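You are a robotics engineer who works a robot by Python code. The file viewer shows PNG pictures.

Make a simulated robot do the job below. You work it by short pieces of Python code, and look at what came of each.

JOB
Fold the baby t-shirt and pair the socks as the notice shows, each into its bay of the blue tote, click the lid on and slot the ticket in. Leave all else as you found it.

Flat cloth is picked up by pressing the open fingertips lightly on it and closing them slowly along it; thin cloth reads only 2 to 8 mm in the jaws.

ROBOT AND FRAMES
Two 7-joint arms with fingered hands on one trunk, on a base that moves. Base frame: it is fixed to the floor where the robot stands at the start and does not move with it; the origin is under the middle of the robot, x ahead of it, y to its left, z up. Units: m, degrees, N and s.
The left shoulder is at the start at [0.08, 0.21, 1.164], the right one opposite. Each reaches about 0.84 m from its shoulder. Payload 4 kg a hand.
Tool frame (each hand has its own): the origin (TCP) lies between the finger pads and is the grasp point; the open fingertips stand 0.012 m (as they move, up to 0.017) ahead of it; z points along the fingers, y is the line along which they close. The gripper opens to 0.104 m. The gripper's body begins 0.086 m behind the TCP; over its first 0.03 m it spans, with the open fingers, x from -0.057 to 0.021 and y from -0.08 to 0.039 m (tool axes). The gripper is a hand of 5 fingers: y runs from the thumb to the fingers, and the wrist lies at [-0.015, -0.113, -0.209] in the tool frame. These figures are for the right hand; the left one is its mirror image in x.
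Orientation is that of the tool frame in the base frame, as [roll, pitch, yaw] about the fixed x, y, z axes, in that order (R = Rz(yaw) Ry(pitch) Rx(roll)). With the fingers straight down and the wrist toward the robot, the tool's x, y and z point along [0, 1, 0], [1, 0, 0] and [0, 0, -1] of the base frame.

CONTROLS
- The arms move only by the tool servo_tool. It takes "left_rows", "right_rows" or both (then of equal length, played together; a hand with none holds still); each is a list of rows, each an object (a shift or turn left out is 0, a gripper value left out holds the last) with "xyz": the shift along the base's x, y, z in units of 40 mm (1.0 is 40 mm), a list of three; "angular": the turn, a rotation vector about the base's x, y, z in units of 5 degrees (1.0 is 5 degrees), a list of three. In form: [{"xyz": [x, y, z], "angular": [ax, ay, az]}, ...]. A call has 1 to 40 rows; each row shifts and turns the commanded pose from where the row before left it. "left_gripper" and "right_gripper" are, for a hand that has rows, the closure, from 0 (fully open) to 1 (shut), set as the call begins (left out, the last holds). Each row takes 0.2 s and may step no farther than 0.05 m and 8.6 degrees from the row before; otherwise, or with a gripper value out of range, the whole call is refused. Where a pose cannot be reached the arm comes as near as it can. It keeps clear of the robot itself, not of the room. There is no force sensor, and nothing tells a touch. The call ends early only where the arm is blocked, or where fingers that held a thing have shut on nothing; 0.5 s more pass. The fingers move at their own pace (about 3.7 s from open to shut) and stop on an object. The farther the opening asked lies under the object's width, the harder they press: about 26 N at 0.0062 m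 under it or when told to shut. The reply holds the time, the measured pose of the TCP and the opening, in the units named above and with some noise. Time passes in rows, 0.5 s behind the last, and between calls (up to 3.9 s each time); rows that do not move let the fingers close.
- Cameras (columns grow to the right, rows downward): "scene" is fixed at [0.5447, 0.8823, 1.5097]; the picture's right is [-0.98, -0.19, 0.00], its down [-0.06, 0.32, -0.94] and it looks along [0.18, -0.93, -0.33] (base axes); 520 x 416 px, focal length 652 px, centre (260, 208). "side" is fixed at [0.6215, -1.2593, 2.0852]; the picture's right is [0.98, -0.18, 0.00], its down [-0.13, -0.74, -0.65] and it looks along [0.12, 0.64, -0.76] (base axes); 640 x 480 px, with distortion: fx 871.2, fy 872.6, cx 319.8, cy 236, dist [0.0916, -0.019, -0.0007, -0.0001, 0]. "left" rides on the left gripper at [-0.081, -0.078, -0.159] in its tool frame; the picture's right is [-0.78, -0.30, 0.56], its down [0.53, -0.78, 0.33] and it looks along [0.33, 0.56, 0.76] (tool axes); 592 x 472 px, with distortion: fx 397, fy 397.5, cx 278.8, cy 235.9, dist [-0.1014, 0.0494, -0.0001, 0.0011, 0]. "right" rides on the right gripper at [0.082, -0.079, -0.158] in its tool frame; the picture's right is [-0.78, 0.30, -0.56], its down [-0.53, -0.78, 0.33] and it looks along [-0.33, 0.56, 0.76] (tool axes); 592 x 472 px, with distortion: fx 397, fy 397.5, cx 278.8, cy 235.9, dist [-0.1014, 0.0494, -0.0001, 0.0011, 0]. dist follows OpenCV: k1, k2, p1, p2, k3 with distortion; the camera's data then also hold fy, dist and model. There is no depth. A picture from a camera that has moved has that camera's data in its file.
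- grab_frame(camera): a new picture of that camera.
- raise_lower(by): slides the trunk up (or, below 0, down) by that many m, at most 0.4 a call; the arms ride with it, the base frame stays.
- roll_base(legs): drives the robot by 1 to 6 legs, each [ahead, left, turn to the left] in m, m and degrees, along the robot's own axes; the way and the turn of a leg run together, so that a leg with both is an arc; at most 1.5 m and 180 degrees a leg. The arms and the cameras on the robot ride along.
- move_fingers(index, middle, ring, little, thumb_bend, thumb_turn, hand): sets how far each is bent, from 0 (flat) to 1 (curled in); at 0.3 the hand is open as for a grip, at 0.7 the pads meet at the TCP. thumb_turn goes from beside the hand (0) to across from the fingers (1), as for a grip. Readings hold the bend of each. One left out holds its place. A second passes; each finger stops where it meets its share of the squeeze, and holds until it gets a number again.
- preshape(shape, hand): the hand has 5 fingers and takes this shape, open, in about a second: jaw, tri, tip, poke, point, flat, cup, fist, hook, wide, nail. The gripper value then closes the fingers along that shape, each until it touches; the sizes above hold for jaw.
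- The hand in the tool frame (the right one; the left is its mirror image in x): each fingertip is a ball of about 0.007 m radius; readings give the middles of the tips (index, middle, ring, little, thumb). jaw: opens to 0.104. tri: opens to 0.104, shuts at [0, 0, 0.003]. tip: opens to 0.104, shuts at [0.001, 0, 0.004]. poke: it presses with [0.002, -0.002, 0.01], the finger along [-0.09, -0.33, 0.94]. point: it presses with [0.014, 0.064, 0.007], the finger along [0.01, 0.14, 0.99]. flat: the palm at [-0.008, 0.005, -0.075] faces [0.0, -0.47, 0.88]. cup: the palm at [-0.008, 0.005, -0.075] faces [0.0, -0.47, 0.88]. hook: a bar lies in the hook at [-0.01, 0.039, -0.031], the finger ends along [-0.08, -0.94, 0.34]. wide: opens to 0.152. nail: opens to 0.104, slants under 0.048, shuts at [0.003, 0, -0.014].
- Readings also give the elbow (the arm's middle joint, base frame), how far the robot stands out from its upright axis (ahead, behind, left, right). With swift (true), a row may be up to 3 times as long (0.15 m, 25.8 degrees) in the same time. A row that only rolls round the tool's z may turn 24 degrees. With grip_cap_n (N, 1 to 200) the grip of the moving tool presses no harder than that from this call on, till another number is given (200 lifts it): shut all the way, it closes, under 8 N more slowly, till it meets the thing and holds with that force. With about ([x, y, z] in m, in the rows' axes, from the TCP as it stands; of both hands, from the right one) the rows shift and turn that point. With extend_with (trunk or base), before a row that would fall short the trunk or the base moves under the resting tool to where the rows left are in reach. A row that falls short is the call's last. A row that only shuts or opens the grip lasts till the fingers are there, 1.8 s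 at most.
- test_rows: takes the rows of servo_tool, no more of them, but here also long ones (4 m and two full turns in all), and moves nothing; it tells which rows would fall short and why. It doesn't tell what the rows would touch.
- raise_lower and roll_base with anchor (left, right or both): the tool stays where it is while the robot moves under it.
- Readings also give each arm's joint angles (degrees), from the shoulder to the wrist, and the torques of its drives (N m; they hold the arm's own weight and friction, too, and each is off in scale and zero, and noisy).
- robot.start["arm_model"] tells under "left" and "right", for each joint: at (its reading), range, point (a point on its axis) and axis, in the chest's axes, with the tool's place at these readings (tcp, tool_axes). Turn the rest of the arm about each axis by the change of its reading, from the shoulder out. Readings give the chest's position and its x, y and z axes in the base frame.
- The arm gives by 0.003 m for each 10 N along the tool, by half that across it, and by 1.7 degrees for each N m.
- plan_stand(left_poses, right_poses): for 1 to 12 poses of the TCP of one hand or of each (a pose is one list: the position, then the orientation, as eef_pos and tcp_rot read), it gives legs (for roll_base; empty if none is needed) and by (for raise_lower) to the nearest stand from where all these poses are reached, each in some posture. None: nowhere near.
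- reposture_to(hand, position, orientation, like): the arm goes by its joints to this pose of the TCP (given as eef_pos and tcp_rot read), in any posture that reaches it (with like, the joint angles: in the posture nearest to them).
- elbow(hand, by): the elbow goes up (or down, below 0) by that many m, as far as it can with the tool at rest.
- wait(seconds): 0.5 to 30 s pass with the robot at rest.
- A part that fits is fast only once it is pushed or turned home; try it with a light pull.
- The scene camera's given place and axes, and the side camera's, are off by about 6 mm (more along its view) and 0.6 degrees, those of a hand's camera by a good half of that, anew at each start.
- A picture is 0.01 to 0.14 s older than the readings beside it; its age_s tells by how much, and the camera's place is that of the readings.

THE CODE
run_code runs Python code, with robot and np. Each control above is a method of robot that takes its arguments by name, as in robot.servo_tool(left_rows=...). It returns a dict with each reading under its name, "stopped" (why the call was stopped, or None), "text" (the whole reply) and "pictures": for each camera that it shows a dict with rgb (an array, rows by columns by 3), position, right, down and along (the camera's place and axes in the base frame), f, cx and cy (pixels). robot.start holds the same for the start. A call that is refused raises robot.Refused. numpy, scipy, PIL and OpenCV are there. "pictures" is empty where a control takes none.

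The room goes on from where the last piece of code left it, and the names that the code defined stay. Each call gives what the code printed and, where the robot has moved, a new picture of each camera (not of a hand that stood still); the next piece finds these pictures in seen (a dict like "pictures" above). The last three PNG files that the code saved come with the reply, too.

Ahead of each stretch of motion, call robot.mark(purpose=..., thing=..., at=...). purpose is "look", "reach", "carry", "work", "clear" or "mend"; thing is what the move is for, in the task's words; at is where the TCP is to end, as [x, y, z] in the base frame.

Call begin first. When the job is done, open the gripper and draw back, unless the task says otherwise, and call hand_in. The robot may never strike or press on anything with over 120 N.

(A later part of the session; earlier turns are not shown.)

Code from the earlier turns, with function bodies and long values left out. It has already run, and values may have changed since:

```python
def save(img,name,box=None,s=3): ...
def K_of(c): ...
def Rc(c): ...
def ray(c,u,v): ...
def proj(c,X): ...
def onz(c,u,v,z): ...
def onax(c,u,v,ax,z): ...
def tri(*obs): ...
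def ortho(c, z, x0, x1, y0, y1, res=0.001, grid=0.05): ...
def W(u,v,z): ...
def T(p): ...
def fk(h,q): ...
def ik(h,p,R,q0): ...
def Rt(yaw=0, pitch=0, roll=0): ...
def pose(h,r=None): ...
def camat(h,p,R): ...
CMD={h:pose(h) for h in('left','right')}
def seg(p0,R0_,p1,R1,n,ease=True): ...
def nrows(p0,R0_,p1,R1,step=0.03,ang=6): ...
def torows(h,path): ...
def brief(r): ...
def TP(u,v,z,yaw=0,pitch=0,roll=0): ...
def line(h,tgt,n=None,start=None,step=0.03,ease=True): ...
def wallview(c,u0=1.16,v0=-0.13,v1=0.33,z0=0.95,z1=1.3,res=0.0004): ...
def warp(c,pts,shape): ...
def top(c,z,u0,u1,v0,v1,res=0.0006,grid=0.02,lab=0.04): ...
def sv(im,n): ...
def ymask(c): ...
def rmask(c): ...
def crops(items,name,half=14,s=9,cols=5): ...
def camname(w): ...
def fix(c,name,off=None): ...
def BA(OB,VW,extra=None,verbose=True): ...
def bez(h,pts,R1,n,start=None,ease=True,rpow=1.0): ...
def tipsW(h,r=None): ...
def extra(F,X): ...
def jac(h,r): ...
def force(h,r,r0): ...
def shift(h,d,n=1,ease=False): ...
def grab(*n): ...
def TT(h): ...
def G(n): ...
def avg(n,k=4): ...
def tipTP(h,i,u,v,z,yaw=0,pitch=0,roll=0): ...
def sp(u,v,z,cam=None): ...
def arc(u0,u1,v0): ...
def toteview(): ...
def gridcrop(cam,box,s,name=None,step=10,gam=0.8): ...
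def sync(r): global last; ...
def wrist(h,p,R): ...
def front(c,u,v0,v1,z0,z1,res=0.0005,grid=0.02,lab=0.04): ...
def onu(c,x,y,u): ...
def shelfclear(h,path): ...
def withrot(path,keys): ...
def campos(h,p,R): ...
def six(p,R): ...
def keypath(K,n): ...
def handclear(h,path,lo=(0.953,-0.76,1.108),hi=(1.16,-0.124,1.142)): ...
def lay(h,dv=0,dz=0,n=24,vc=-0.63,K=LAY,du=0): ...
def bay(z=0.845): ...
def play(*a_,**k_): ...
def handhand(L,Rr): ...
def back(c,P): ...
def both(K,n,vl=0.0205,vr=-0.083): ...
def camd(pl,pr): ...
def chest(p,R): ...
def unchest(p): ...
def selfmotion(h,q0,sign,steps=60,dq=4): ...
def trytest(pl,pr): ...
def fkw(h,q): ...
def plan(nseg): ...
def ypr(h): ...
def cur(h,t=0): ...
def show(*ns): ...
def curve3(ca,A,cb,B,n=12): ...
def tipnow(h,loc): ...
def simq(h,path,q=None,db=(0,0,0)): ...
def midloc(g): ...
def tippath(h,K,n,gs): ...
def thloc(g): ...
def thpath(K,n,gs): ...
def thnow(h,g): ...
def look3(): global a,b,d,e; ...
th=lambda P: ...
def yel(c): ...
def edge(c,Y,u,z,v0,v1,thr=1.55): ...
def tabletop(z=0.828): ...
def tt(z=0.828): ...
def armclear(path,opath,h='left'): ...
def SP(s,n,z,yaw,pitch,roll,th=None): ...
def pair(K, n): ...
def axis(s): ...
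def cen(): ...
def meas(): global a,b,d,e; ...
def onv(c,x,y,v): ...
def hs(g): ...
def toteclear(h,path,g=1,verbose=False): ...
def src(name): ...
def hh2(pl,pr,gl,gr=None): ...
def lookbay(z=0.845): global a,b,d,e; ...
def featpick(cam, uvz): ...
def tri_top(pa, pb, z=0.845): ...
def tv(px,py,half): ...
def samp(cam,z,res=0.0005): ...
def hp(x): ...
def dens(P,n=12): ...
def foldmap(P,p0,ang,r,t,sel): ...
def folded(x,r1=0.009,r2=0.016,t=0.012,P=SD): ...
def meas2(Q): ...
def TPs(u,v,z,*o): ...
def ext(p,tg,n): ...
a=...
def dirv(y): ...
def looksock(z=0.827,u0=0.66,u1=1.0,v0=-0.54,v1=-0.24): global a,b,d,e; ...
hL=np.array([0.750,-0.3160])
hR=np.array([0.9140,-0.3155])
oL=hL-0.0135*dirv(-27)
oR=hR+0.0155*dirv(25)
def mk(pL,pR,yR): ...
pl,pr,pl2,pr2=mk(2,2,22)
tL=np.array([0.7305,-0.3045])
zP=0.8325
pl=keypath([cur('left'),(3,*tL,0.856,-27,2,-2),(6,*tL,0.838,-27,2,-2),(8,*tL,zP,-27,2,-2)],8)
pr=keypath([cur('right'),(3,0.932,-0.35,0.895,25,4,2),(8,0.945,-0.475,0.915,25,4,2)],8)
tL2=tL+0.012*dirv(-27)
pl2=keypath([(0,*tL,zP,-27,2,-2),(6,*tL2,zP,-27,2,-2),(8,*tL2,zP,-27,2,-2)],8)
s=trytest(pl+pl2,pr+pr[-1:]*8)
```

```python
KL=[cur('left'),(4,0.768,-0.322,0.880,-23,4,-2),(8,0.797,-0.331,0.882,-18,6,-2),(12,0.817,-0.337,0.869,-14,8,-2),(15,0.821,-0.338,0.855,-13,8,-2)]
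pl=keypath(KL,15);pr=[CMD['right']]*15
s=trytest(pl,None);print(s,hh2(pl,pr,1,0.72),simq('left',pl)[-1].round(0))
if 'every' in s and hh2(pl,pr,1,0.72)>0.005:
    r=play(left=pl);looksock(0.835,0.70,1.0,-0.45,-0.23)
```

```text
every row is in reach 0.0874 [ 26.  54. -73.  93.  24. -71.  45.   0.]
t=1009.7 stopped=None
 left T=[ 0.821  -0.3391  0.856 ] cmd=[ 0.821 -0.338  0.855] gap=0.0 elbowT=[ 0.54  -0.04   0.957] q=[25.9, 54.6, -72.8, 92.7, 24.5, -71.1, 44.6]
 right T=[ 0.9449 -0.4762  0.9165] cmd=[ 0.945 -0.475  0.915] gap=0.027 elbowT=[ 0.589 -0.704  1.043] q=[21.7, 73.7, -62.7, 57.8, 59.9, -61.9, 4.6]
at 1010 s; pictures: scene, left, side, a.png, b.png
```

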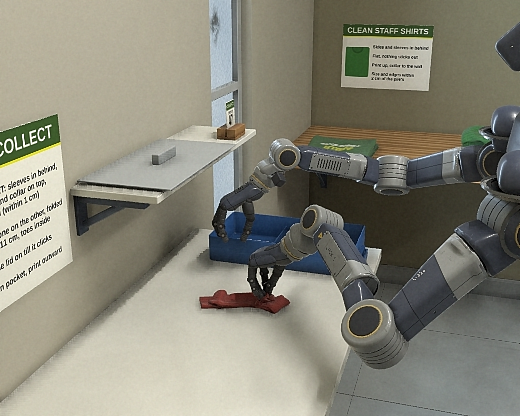

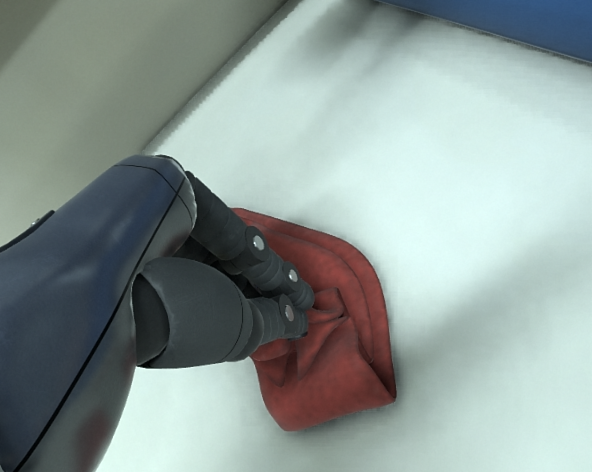

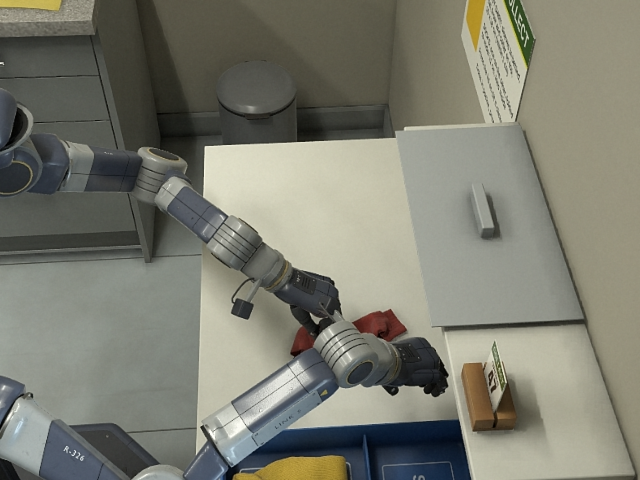

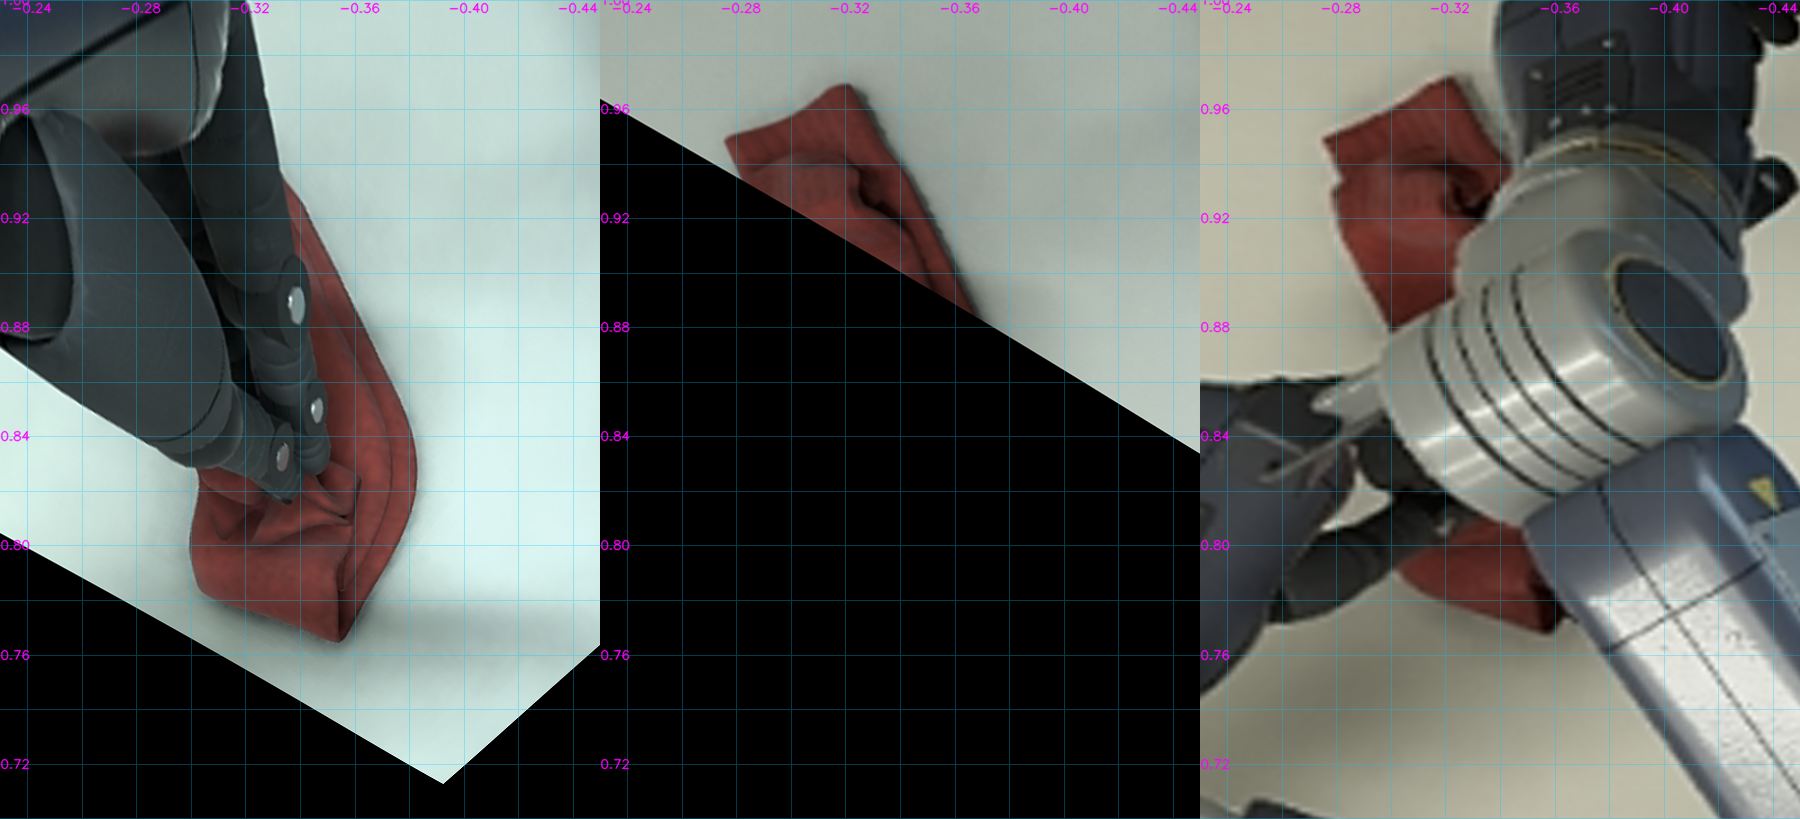

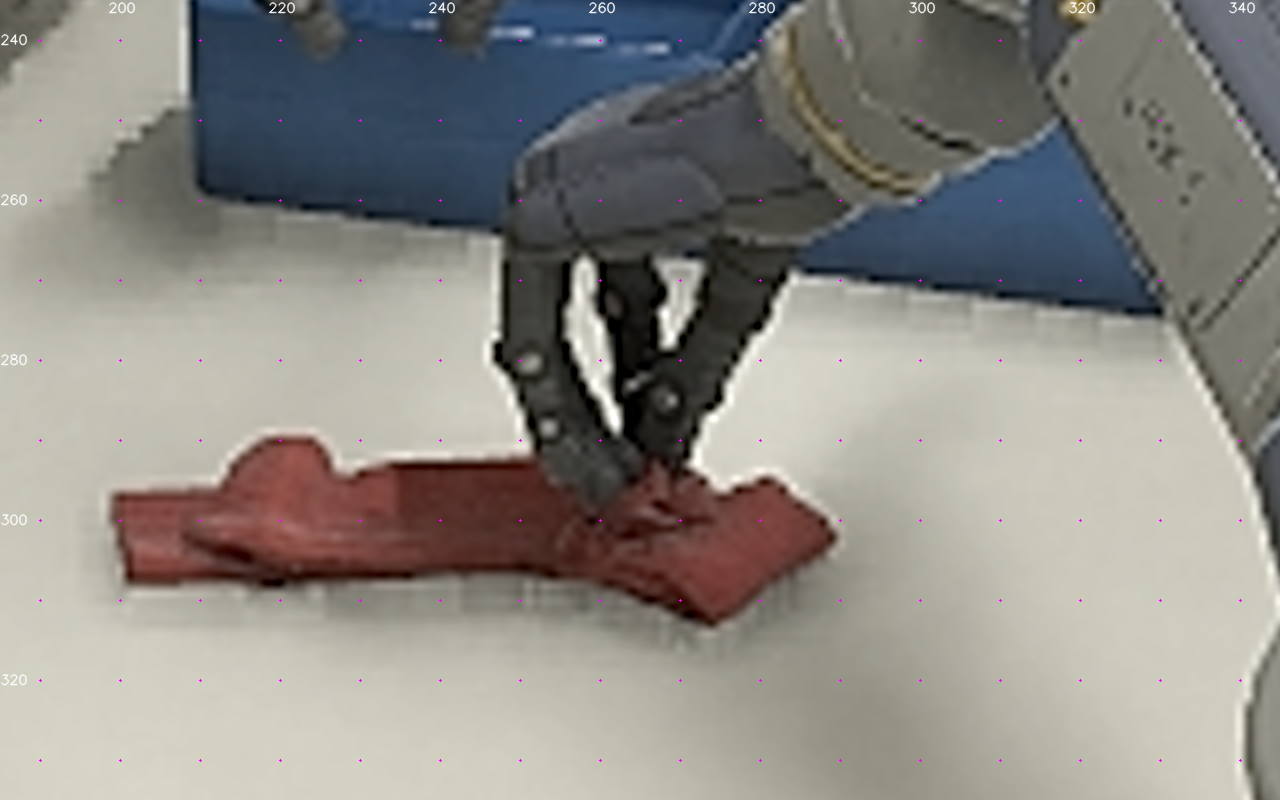

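```python
KL=[cur('left'),(3,0.835,-0.339,0.861,-12,8,-2),(6,0.849,-0.340,0.857,-10,9,-2),(8,0.850,-0.340,0.848,-10,9,-2)]
pl=keypath(KL,8)
KL2=[(0,0.850,-0.340,0.848,-10,9,-2),(4,0.841,-0.338,0.850,-10,8,-2),(7,0.835,-0.332,0.880,-14,8,-2),(14,0.74,-0.20,0.93,-30,14,-2)]
pl2=keypath(KL2,14)
s=trytest(pl+pl2,None);print(s,hh2(pl+pl2,[CMD['right']]*22,0.75,0.72),simq('left',pl+pl2)[[7,21]].round(0))
if 'every' in s:
    r=play(left=pl,quiet=True);looksock(0.835,0.70,1.0,-0.45,-0.23)
```

```text
every row is in reach 0.0699 [[ 23.  55. -72.  86.  22. -68.  47.   0.]
 [ 66.  52. -70. 116.  57. -69.   6.   0.]]
at 1012 s; pictures: scene, left, side, a.png, b.png
```

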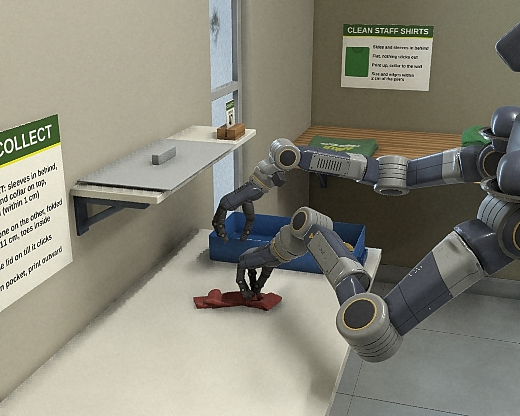

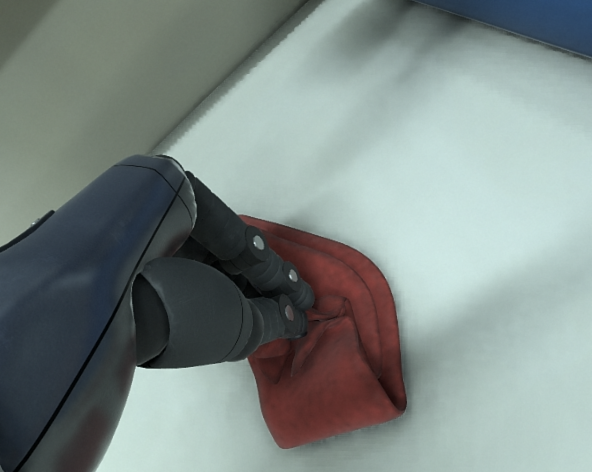

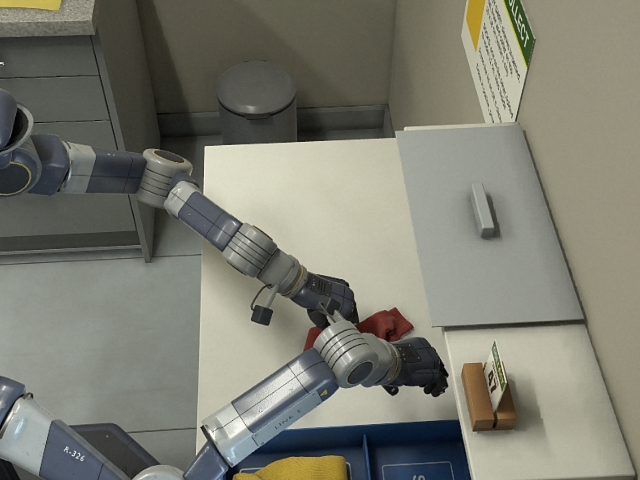

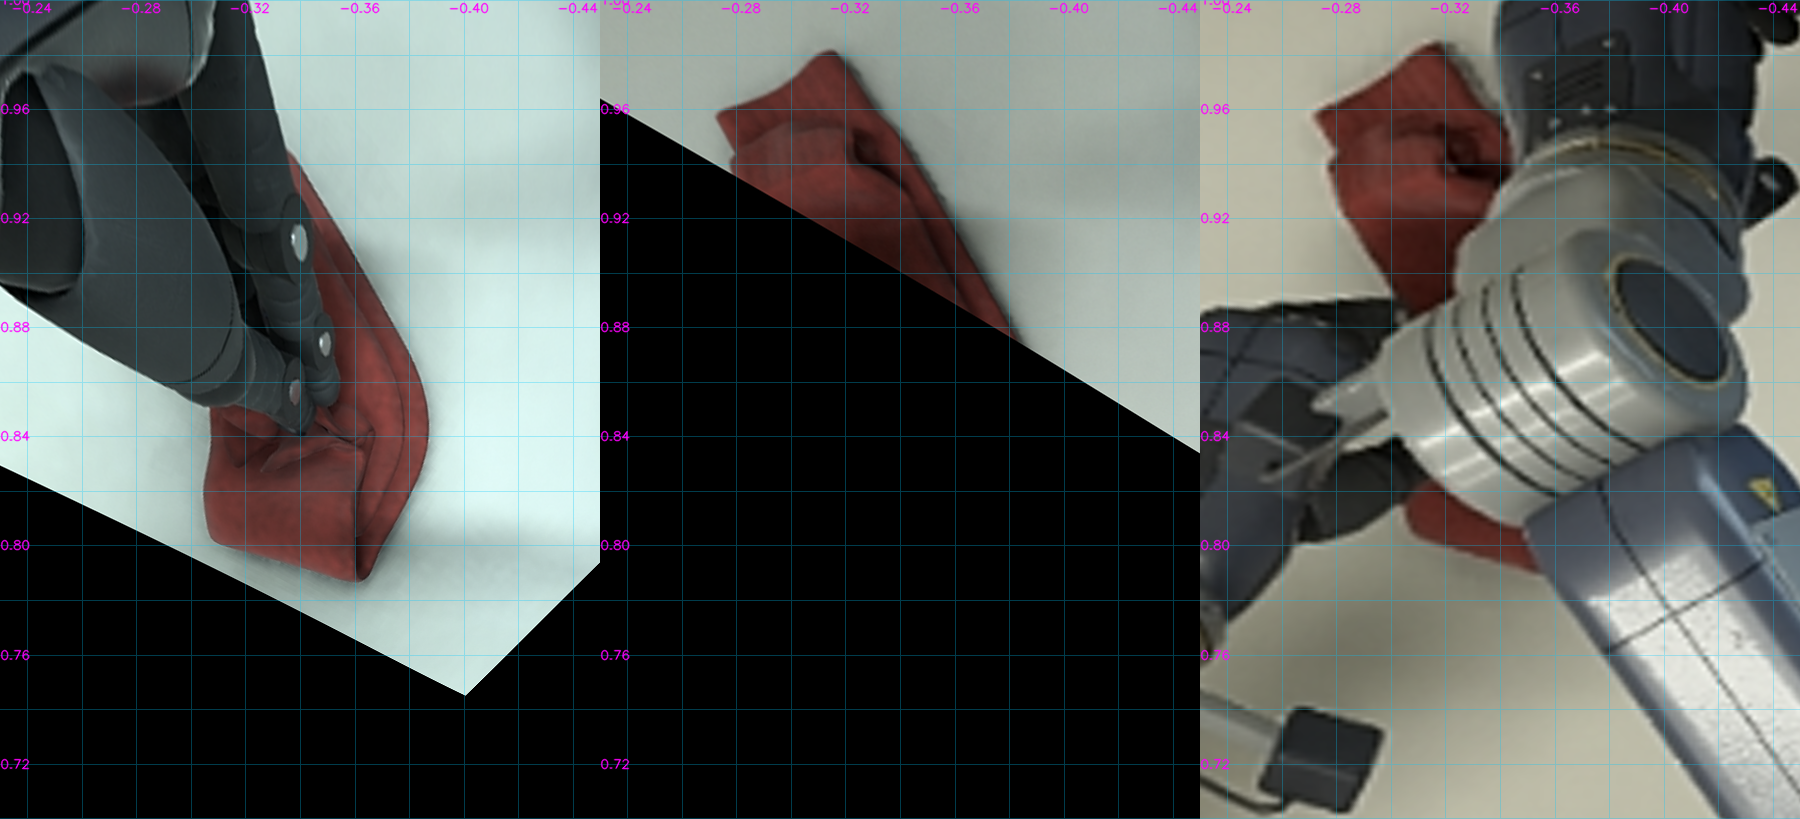

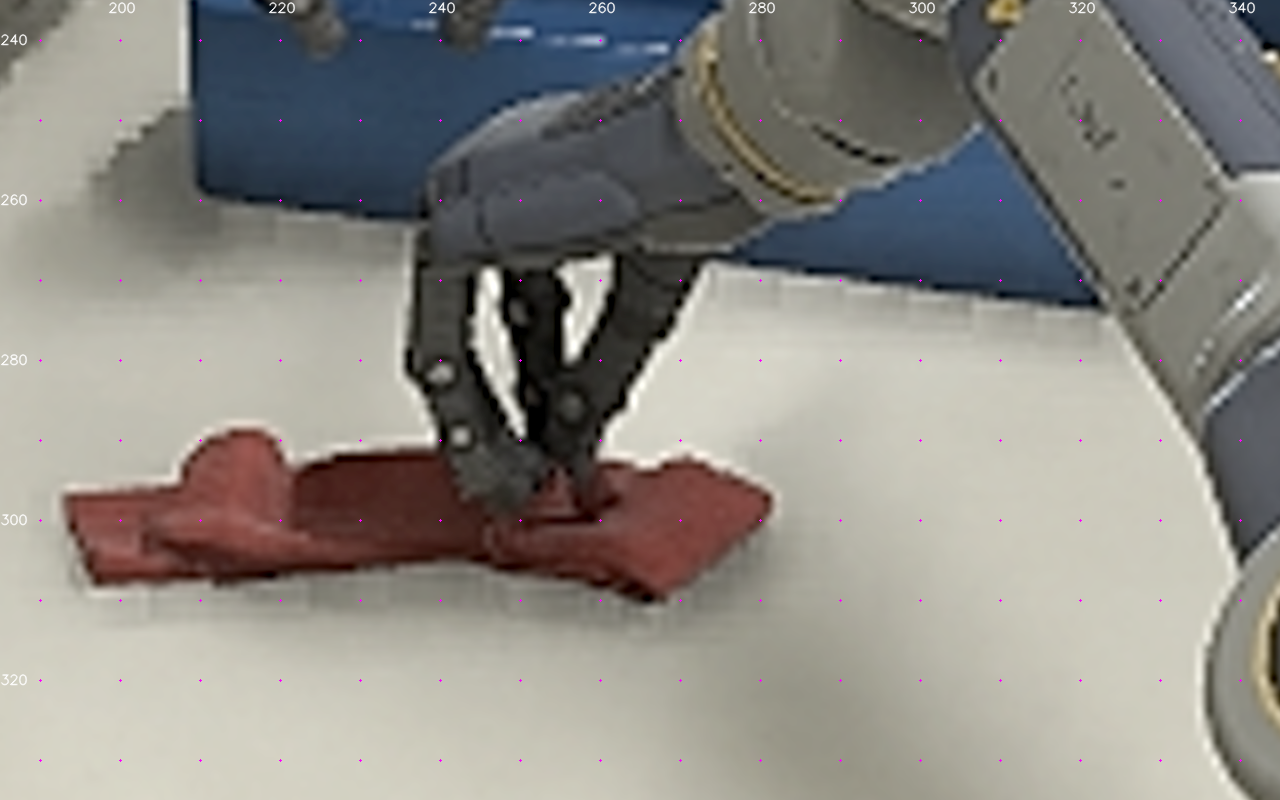

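```python
cR=np.array([0.967,-0.297])-0.0155*dirv(27)+0.005*dirv(117)
KL2=[cur('left'),(4,0.842,-0.338,0.850,-10,8,-2),(7,0.832,-0.328,0.882,-14,8,-2),(12,0.765,-0.245,0.925,-26,13,-2),(16,0.745,-0.215,0.93,-30,14,-2)]
pl=keypath(KL2,16)
pr=keypath([cur('right'),(7,0.946,-0.47,0.913,25,4,2),(12,0.95,-0.37,0.89,26,4,2),(16,*cR,0.868,27,4,2)],16)
pr2=keypath([(0,*cR,0.868,27,4,2),(4,*cR,0.8325,27,3,2)],4)
s=trytest(pl,pr+pr2);print(cR,s,hh2(pl,pr,0.75,0.78),handclear('right',pr),simq('right',pr+pr2)[-1].round(0))
if 'every' in s and hh2(pl,pr,0.75,0.78)>0.005 and handclear('right',pr)>0.01:
    robot.mark(purpose="reach",thing="socks",at=pr2[-1][0].tolist())
    r=play(left=pl,right=pr,lg=0.75,rg=0.78);looksock(0.835,0.74,1.0,-0.43,-0.25)
```

```text
[ 0.9509 -0.2996] every row is in reach 0.0526 0.019 [ -7.  73. -65.  32.  55. -48.  12.   0.]
t=1015.4 stopped=None
 left T=[ 0.7452 -0.2146  0.9308] cmd=[ 0.745 -0.215  0.93 ] gap=0.0273 elbowT=[0.424 0.057 0.952] q=[62.3, 53.5, -71.0, 115.2, 54.6, -68.8, 9.3]
 right T=[ 0.9507 -0.2995  0.8694] cmd=[ 0.9509 -0.2996  0.868 ] gap=0.0235 elbowT=[ 0.618 -0.576  1.049] q=[-4.8, 74.8, -64.6, 37.2, 53.5, -51.7, 14.1]
at 1015 s; pictures: scene, right, left, side, a.png, b.png
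```

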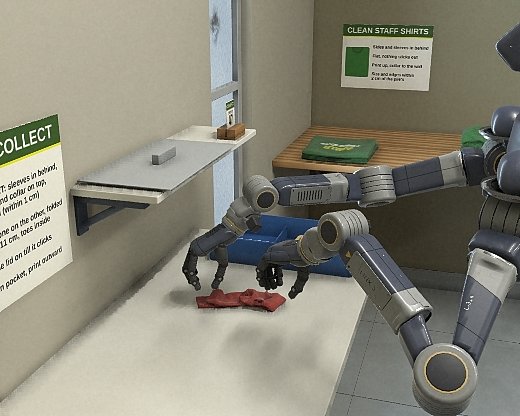

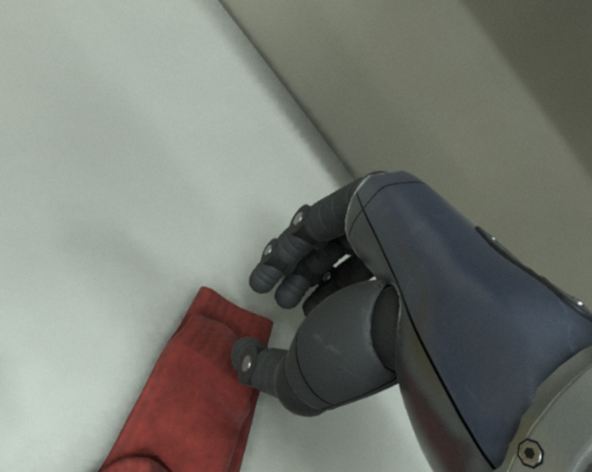

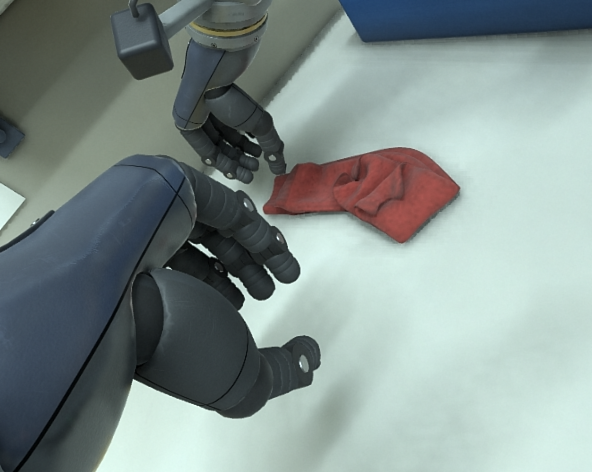

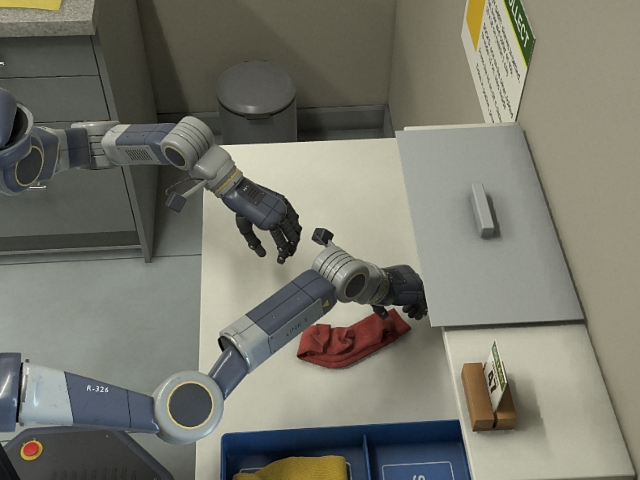

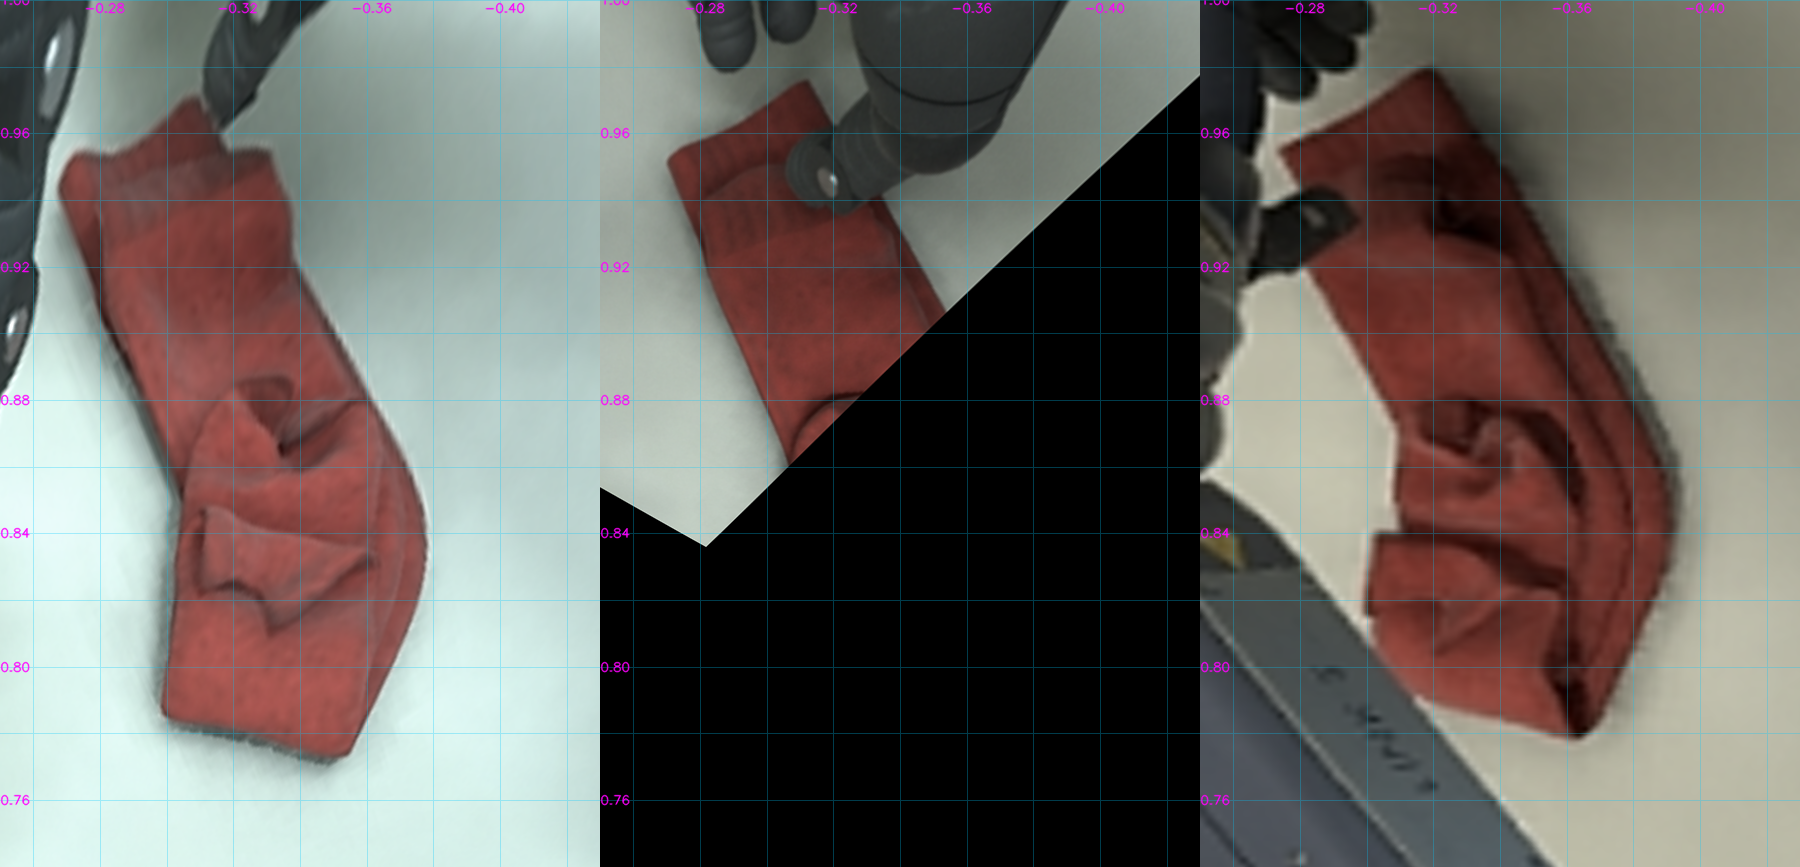

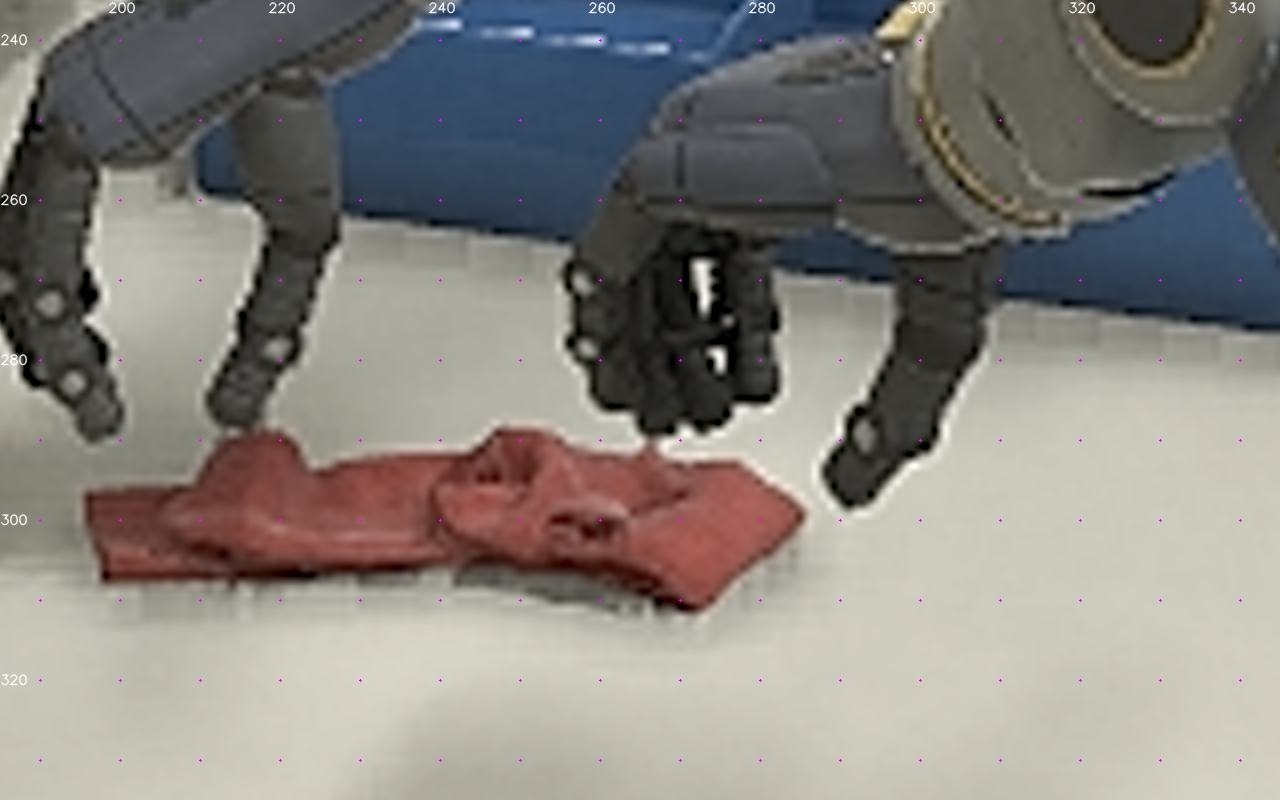

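```python
cR=np.array([0.9505,-0.2985]);zP=0.8315
pr=keypath([cur('right'),(4,*cR,0.838,27,0,2),(6,*cR,zP,27,-1,2)],6)
cR2=cR-0.009*dirv(27)
pr2=keypath([(0,*cR,zP,27,-1,2),(5,*cR2,zP,27,0,2),(7,*cR2,zP,27,0,2)],7)
pr3=keypath([(0,*cR2,zP,27,0,2),(5,0.925,-0.310,0.865,25,3,2)],5)
s=trytest(None,pr+pr2+pr3);print(s,simq('right',pr)[-1].round(0))
if 'every' in s:
    r=play(right=pr)
    r=play(right=pr2,rg=1)
    robot.mark(purpose="work",thing="socks",at=W(0.805,-0.335,0.862).tolist())
    r=play(right=pr3);looksock(0.835,0.74,1.0,-0.43,-0.25)
    gridcrop(a,(240,110,480,260),5,'c.png',step=20,gam=0.8)
```

```text
every row is in reach [-11.  75. -63.  24.  58. -51.   7.   0.]
t=1016.9 stopped=None
 left T=[ 0.7449 -0.2147  0.9309] cmd=[ 0.745 -0.215  0.93 ] gap=0.0273 elbowT=[0.424 0.057 0.953] q=[62.3, 53.5, -71.1, 115.2, 54.5, -68.8, 9.4]
 right T=[ 0.9503 -0.2982  0.8345] cmd=[ 0.9505 -0.2985  0.8315] gap=0.0238 elbowT=[ 0.617 -0.545  1.05 ] q=[-10.8, 75.1, -62.3, 24.8, 57.0, -51.2, 7.1]
t=1018.7 stopped=None
 left T=[ 0.7449 -0.2146  0.9309] cmd=[ 0.745 -0.215  0.93 ] gap=0.0273 elbowT=[0.425 0.057 0.952] q=[62.3, 53.6, -71.0, 115.2, 54.6, -68.8, 9.4]
 right T=[ 0.9423 -0.3022  0.8355] cmd=[ 0.9425 -0.3026  0.8315] gap=0.0 elbowT=[ 0.617 -0.566  1.045] q=[-6.9, 73.9, -66.4, 32.2, 56.8, -51.4, 11.6]
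t=1020.1 stopped=None
 left T=[ 0.745  -0.2149  0.9309] cmd=[ 0.745 -0.215  0.93 ] gap=0.0273 elbowT=[0.424 0.057 0.952] q=[62.3, 53.6, -71.0, 115.2, 54.6, -68.8, 9.4]
 right T=[ 0.9247 -0.311   0.8657] cmd=[ 0.925 -0.31   0.865] gap=0.0 elbowT=[ 0.615 -0.603  1.04 ] q=[0.4, 72.9, -68.3, 48.4, 50.2, -55.7, 22.6]
at 1020 s; pictures: scene, right, side, a.png, b.png, c.png
```

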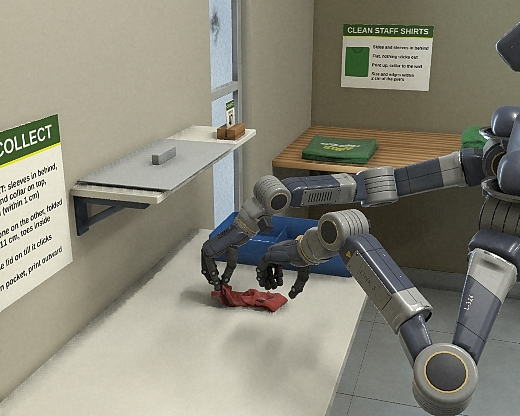

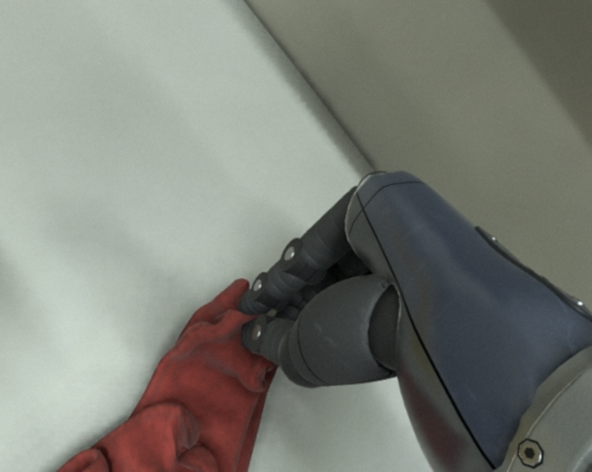

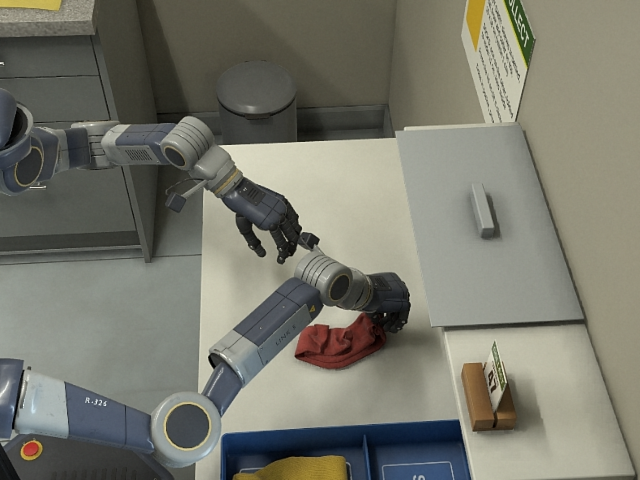

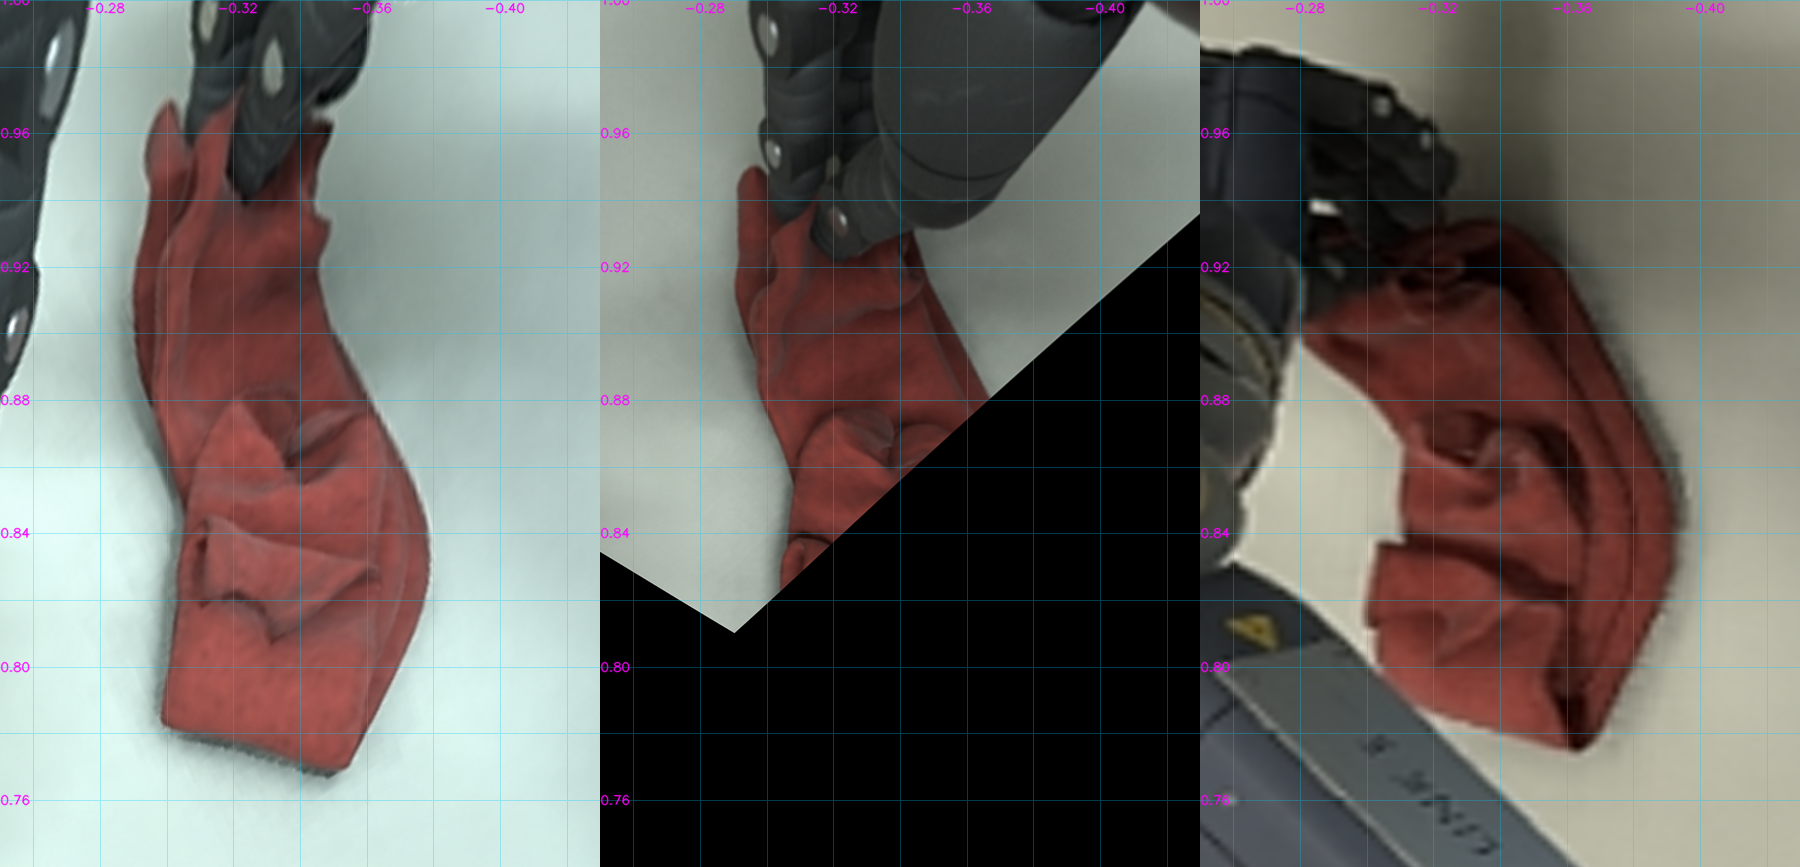

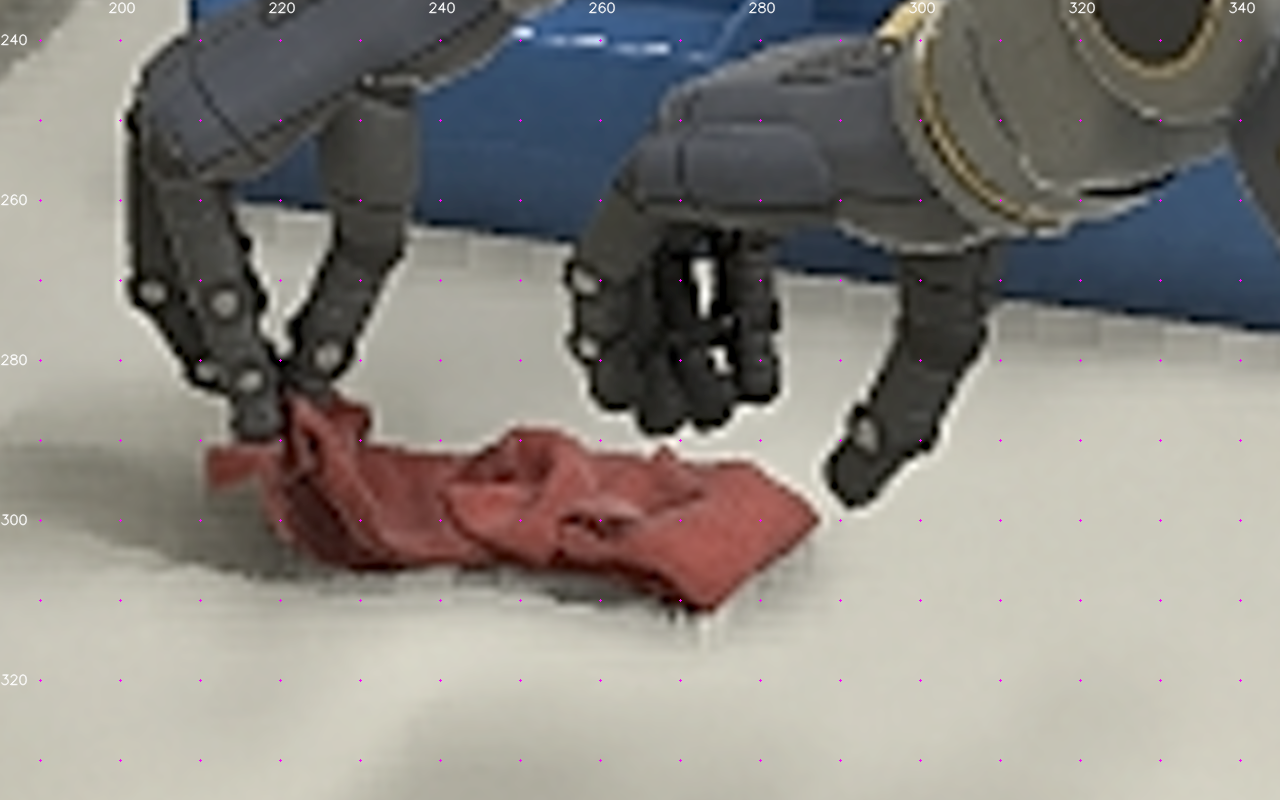

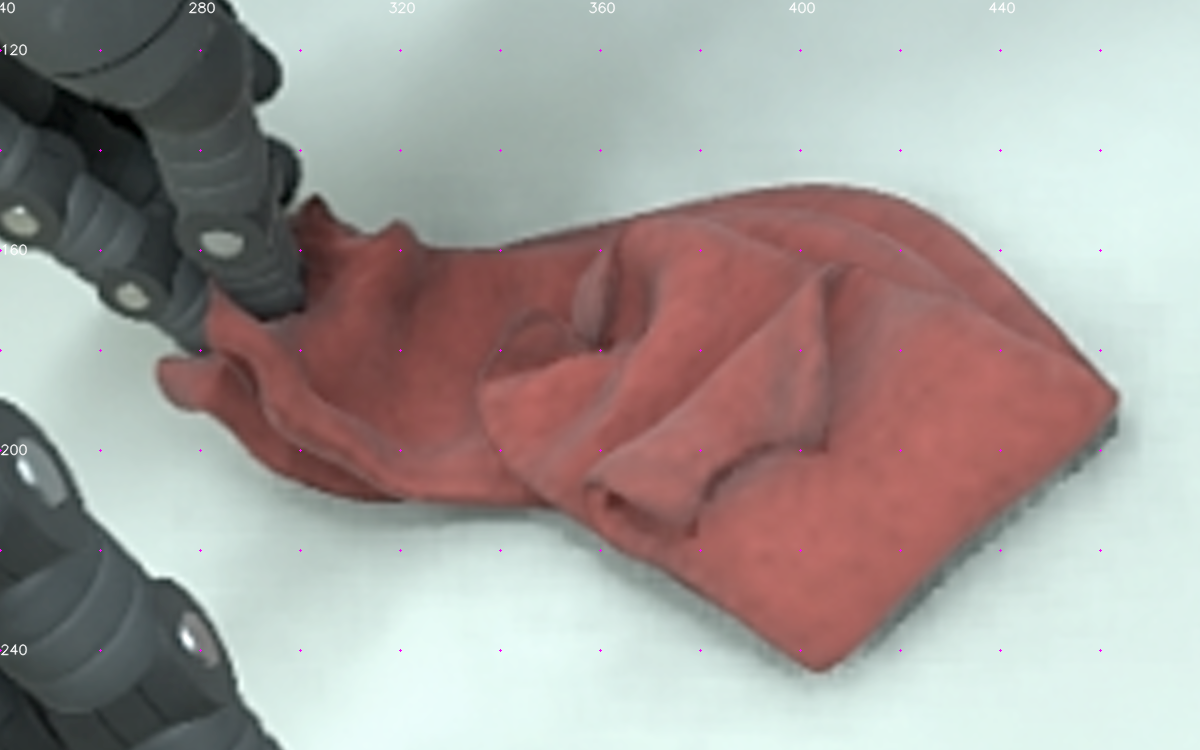

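```python
KR=[cur('right'),(4,0.903,-0.321,0.895,22,4,2),(8,0.874,-0.331,0.914,17,5,2),(11,0.850,-0.335,0.915,13,6,2)]
pr=keypath(KR,11)
KR2=[KR[-1],(15,0.818,-0.336,0.895,8,10,2),(19,0.80,-0.335,0.865,5,14,2)]
pr2=keypath(KR2,8)
for lt in((0.745,-0.215,0.93),(0.72,-0.185,0.92),(0.74,-0.17,0.92)):
    print(lt,hh2([TP(*lt,-30,14,-2)]*19,pr+pr2,0.75,1))
pl=line('left',TP(0.735,-0.165,0.92,-32,16,-2),n=11)
s=trytest(pl+pl[-1:]*8,pr+pr2);print(s,hh2(pl+pl[-1:]*8,pr+pr2,0.75,1),handclear('right',pr))
if 'every' in s and hh2(pl+pl[-1:]*8,pr+pr2,0.75,1)>0.005:
    r=play(left=pl,right=pr);looksock(0.835,0.72,0.98,-0.43,-0.25)
    gridcrop(a,(240,50,480,240),4.5,'c.png',step=20,gam=0.8)
```

```text
(0.745, -0.215, 0.93) 0.0175
(0.72, -0.185, 0.92) 0.038
(0.74, -0.17, 0.92) 0.0585
every row is in reach 0.0425 0.062
t=1022.8 stopped=None
 left T=[ 0.7353 -0.1648  0.9207] cmd=[ 0.735 -0.165  0.92 ] gap=0.0273 elbowT=[0.372 0.061 0.939] q=[74.7, 50.2, -72.3, 114.0, 64.4, -65.6, -6.6]
 right T=[ 0.8492 -0.3357  0.9167] cmd=[ 0.85  -0.335  0.915] gap=0.0 elbowT=[ 0.605 -0.654  1.034] q=[10.8, 71.5, -71.4, 79.5, 36.1, -74.2, 51.2]
at 1023 s; pictures: scene, right, left, side, a.png, b.png, c.png
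```

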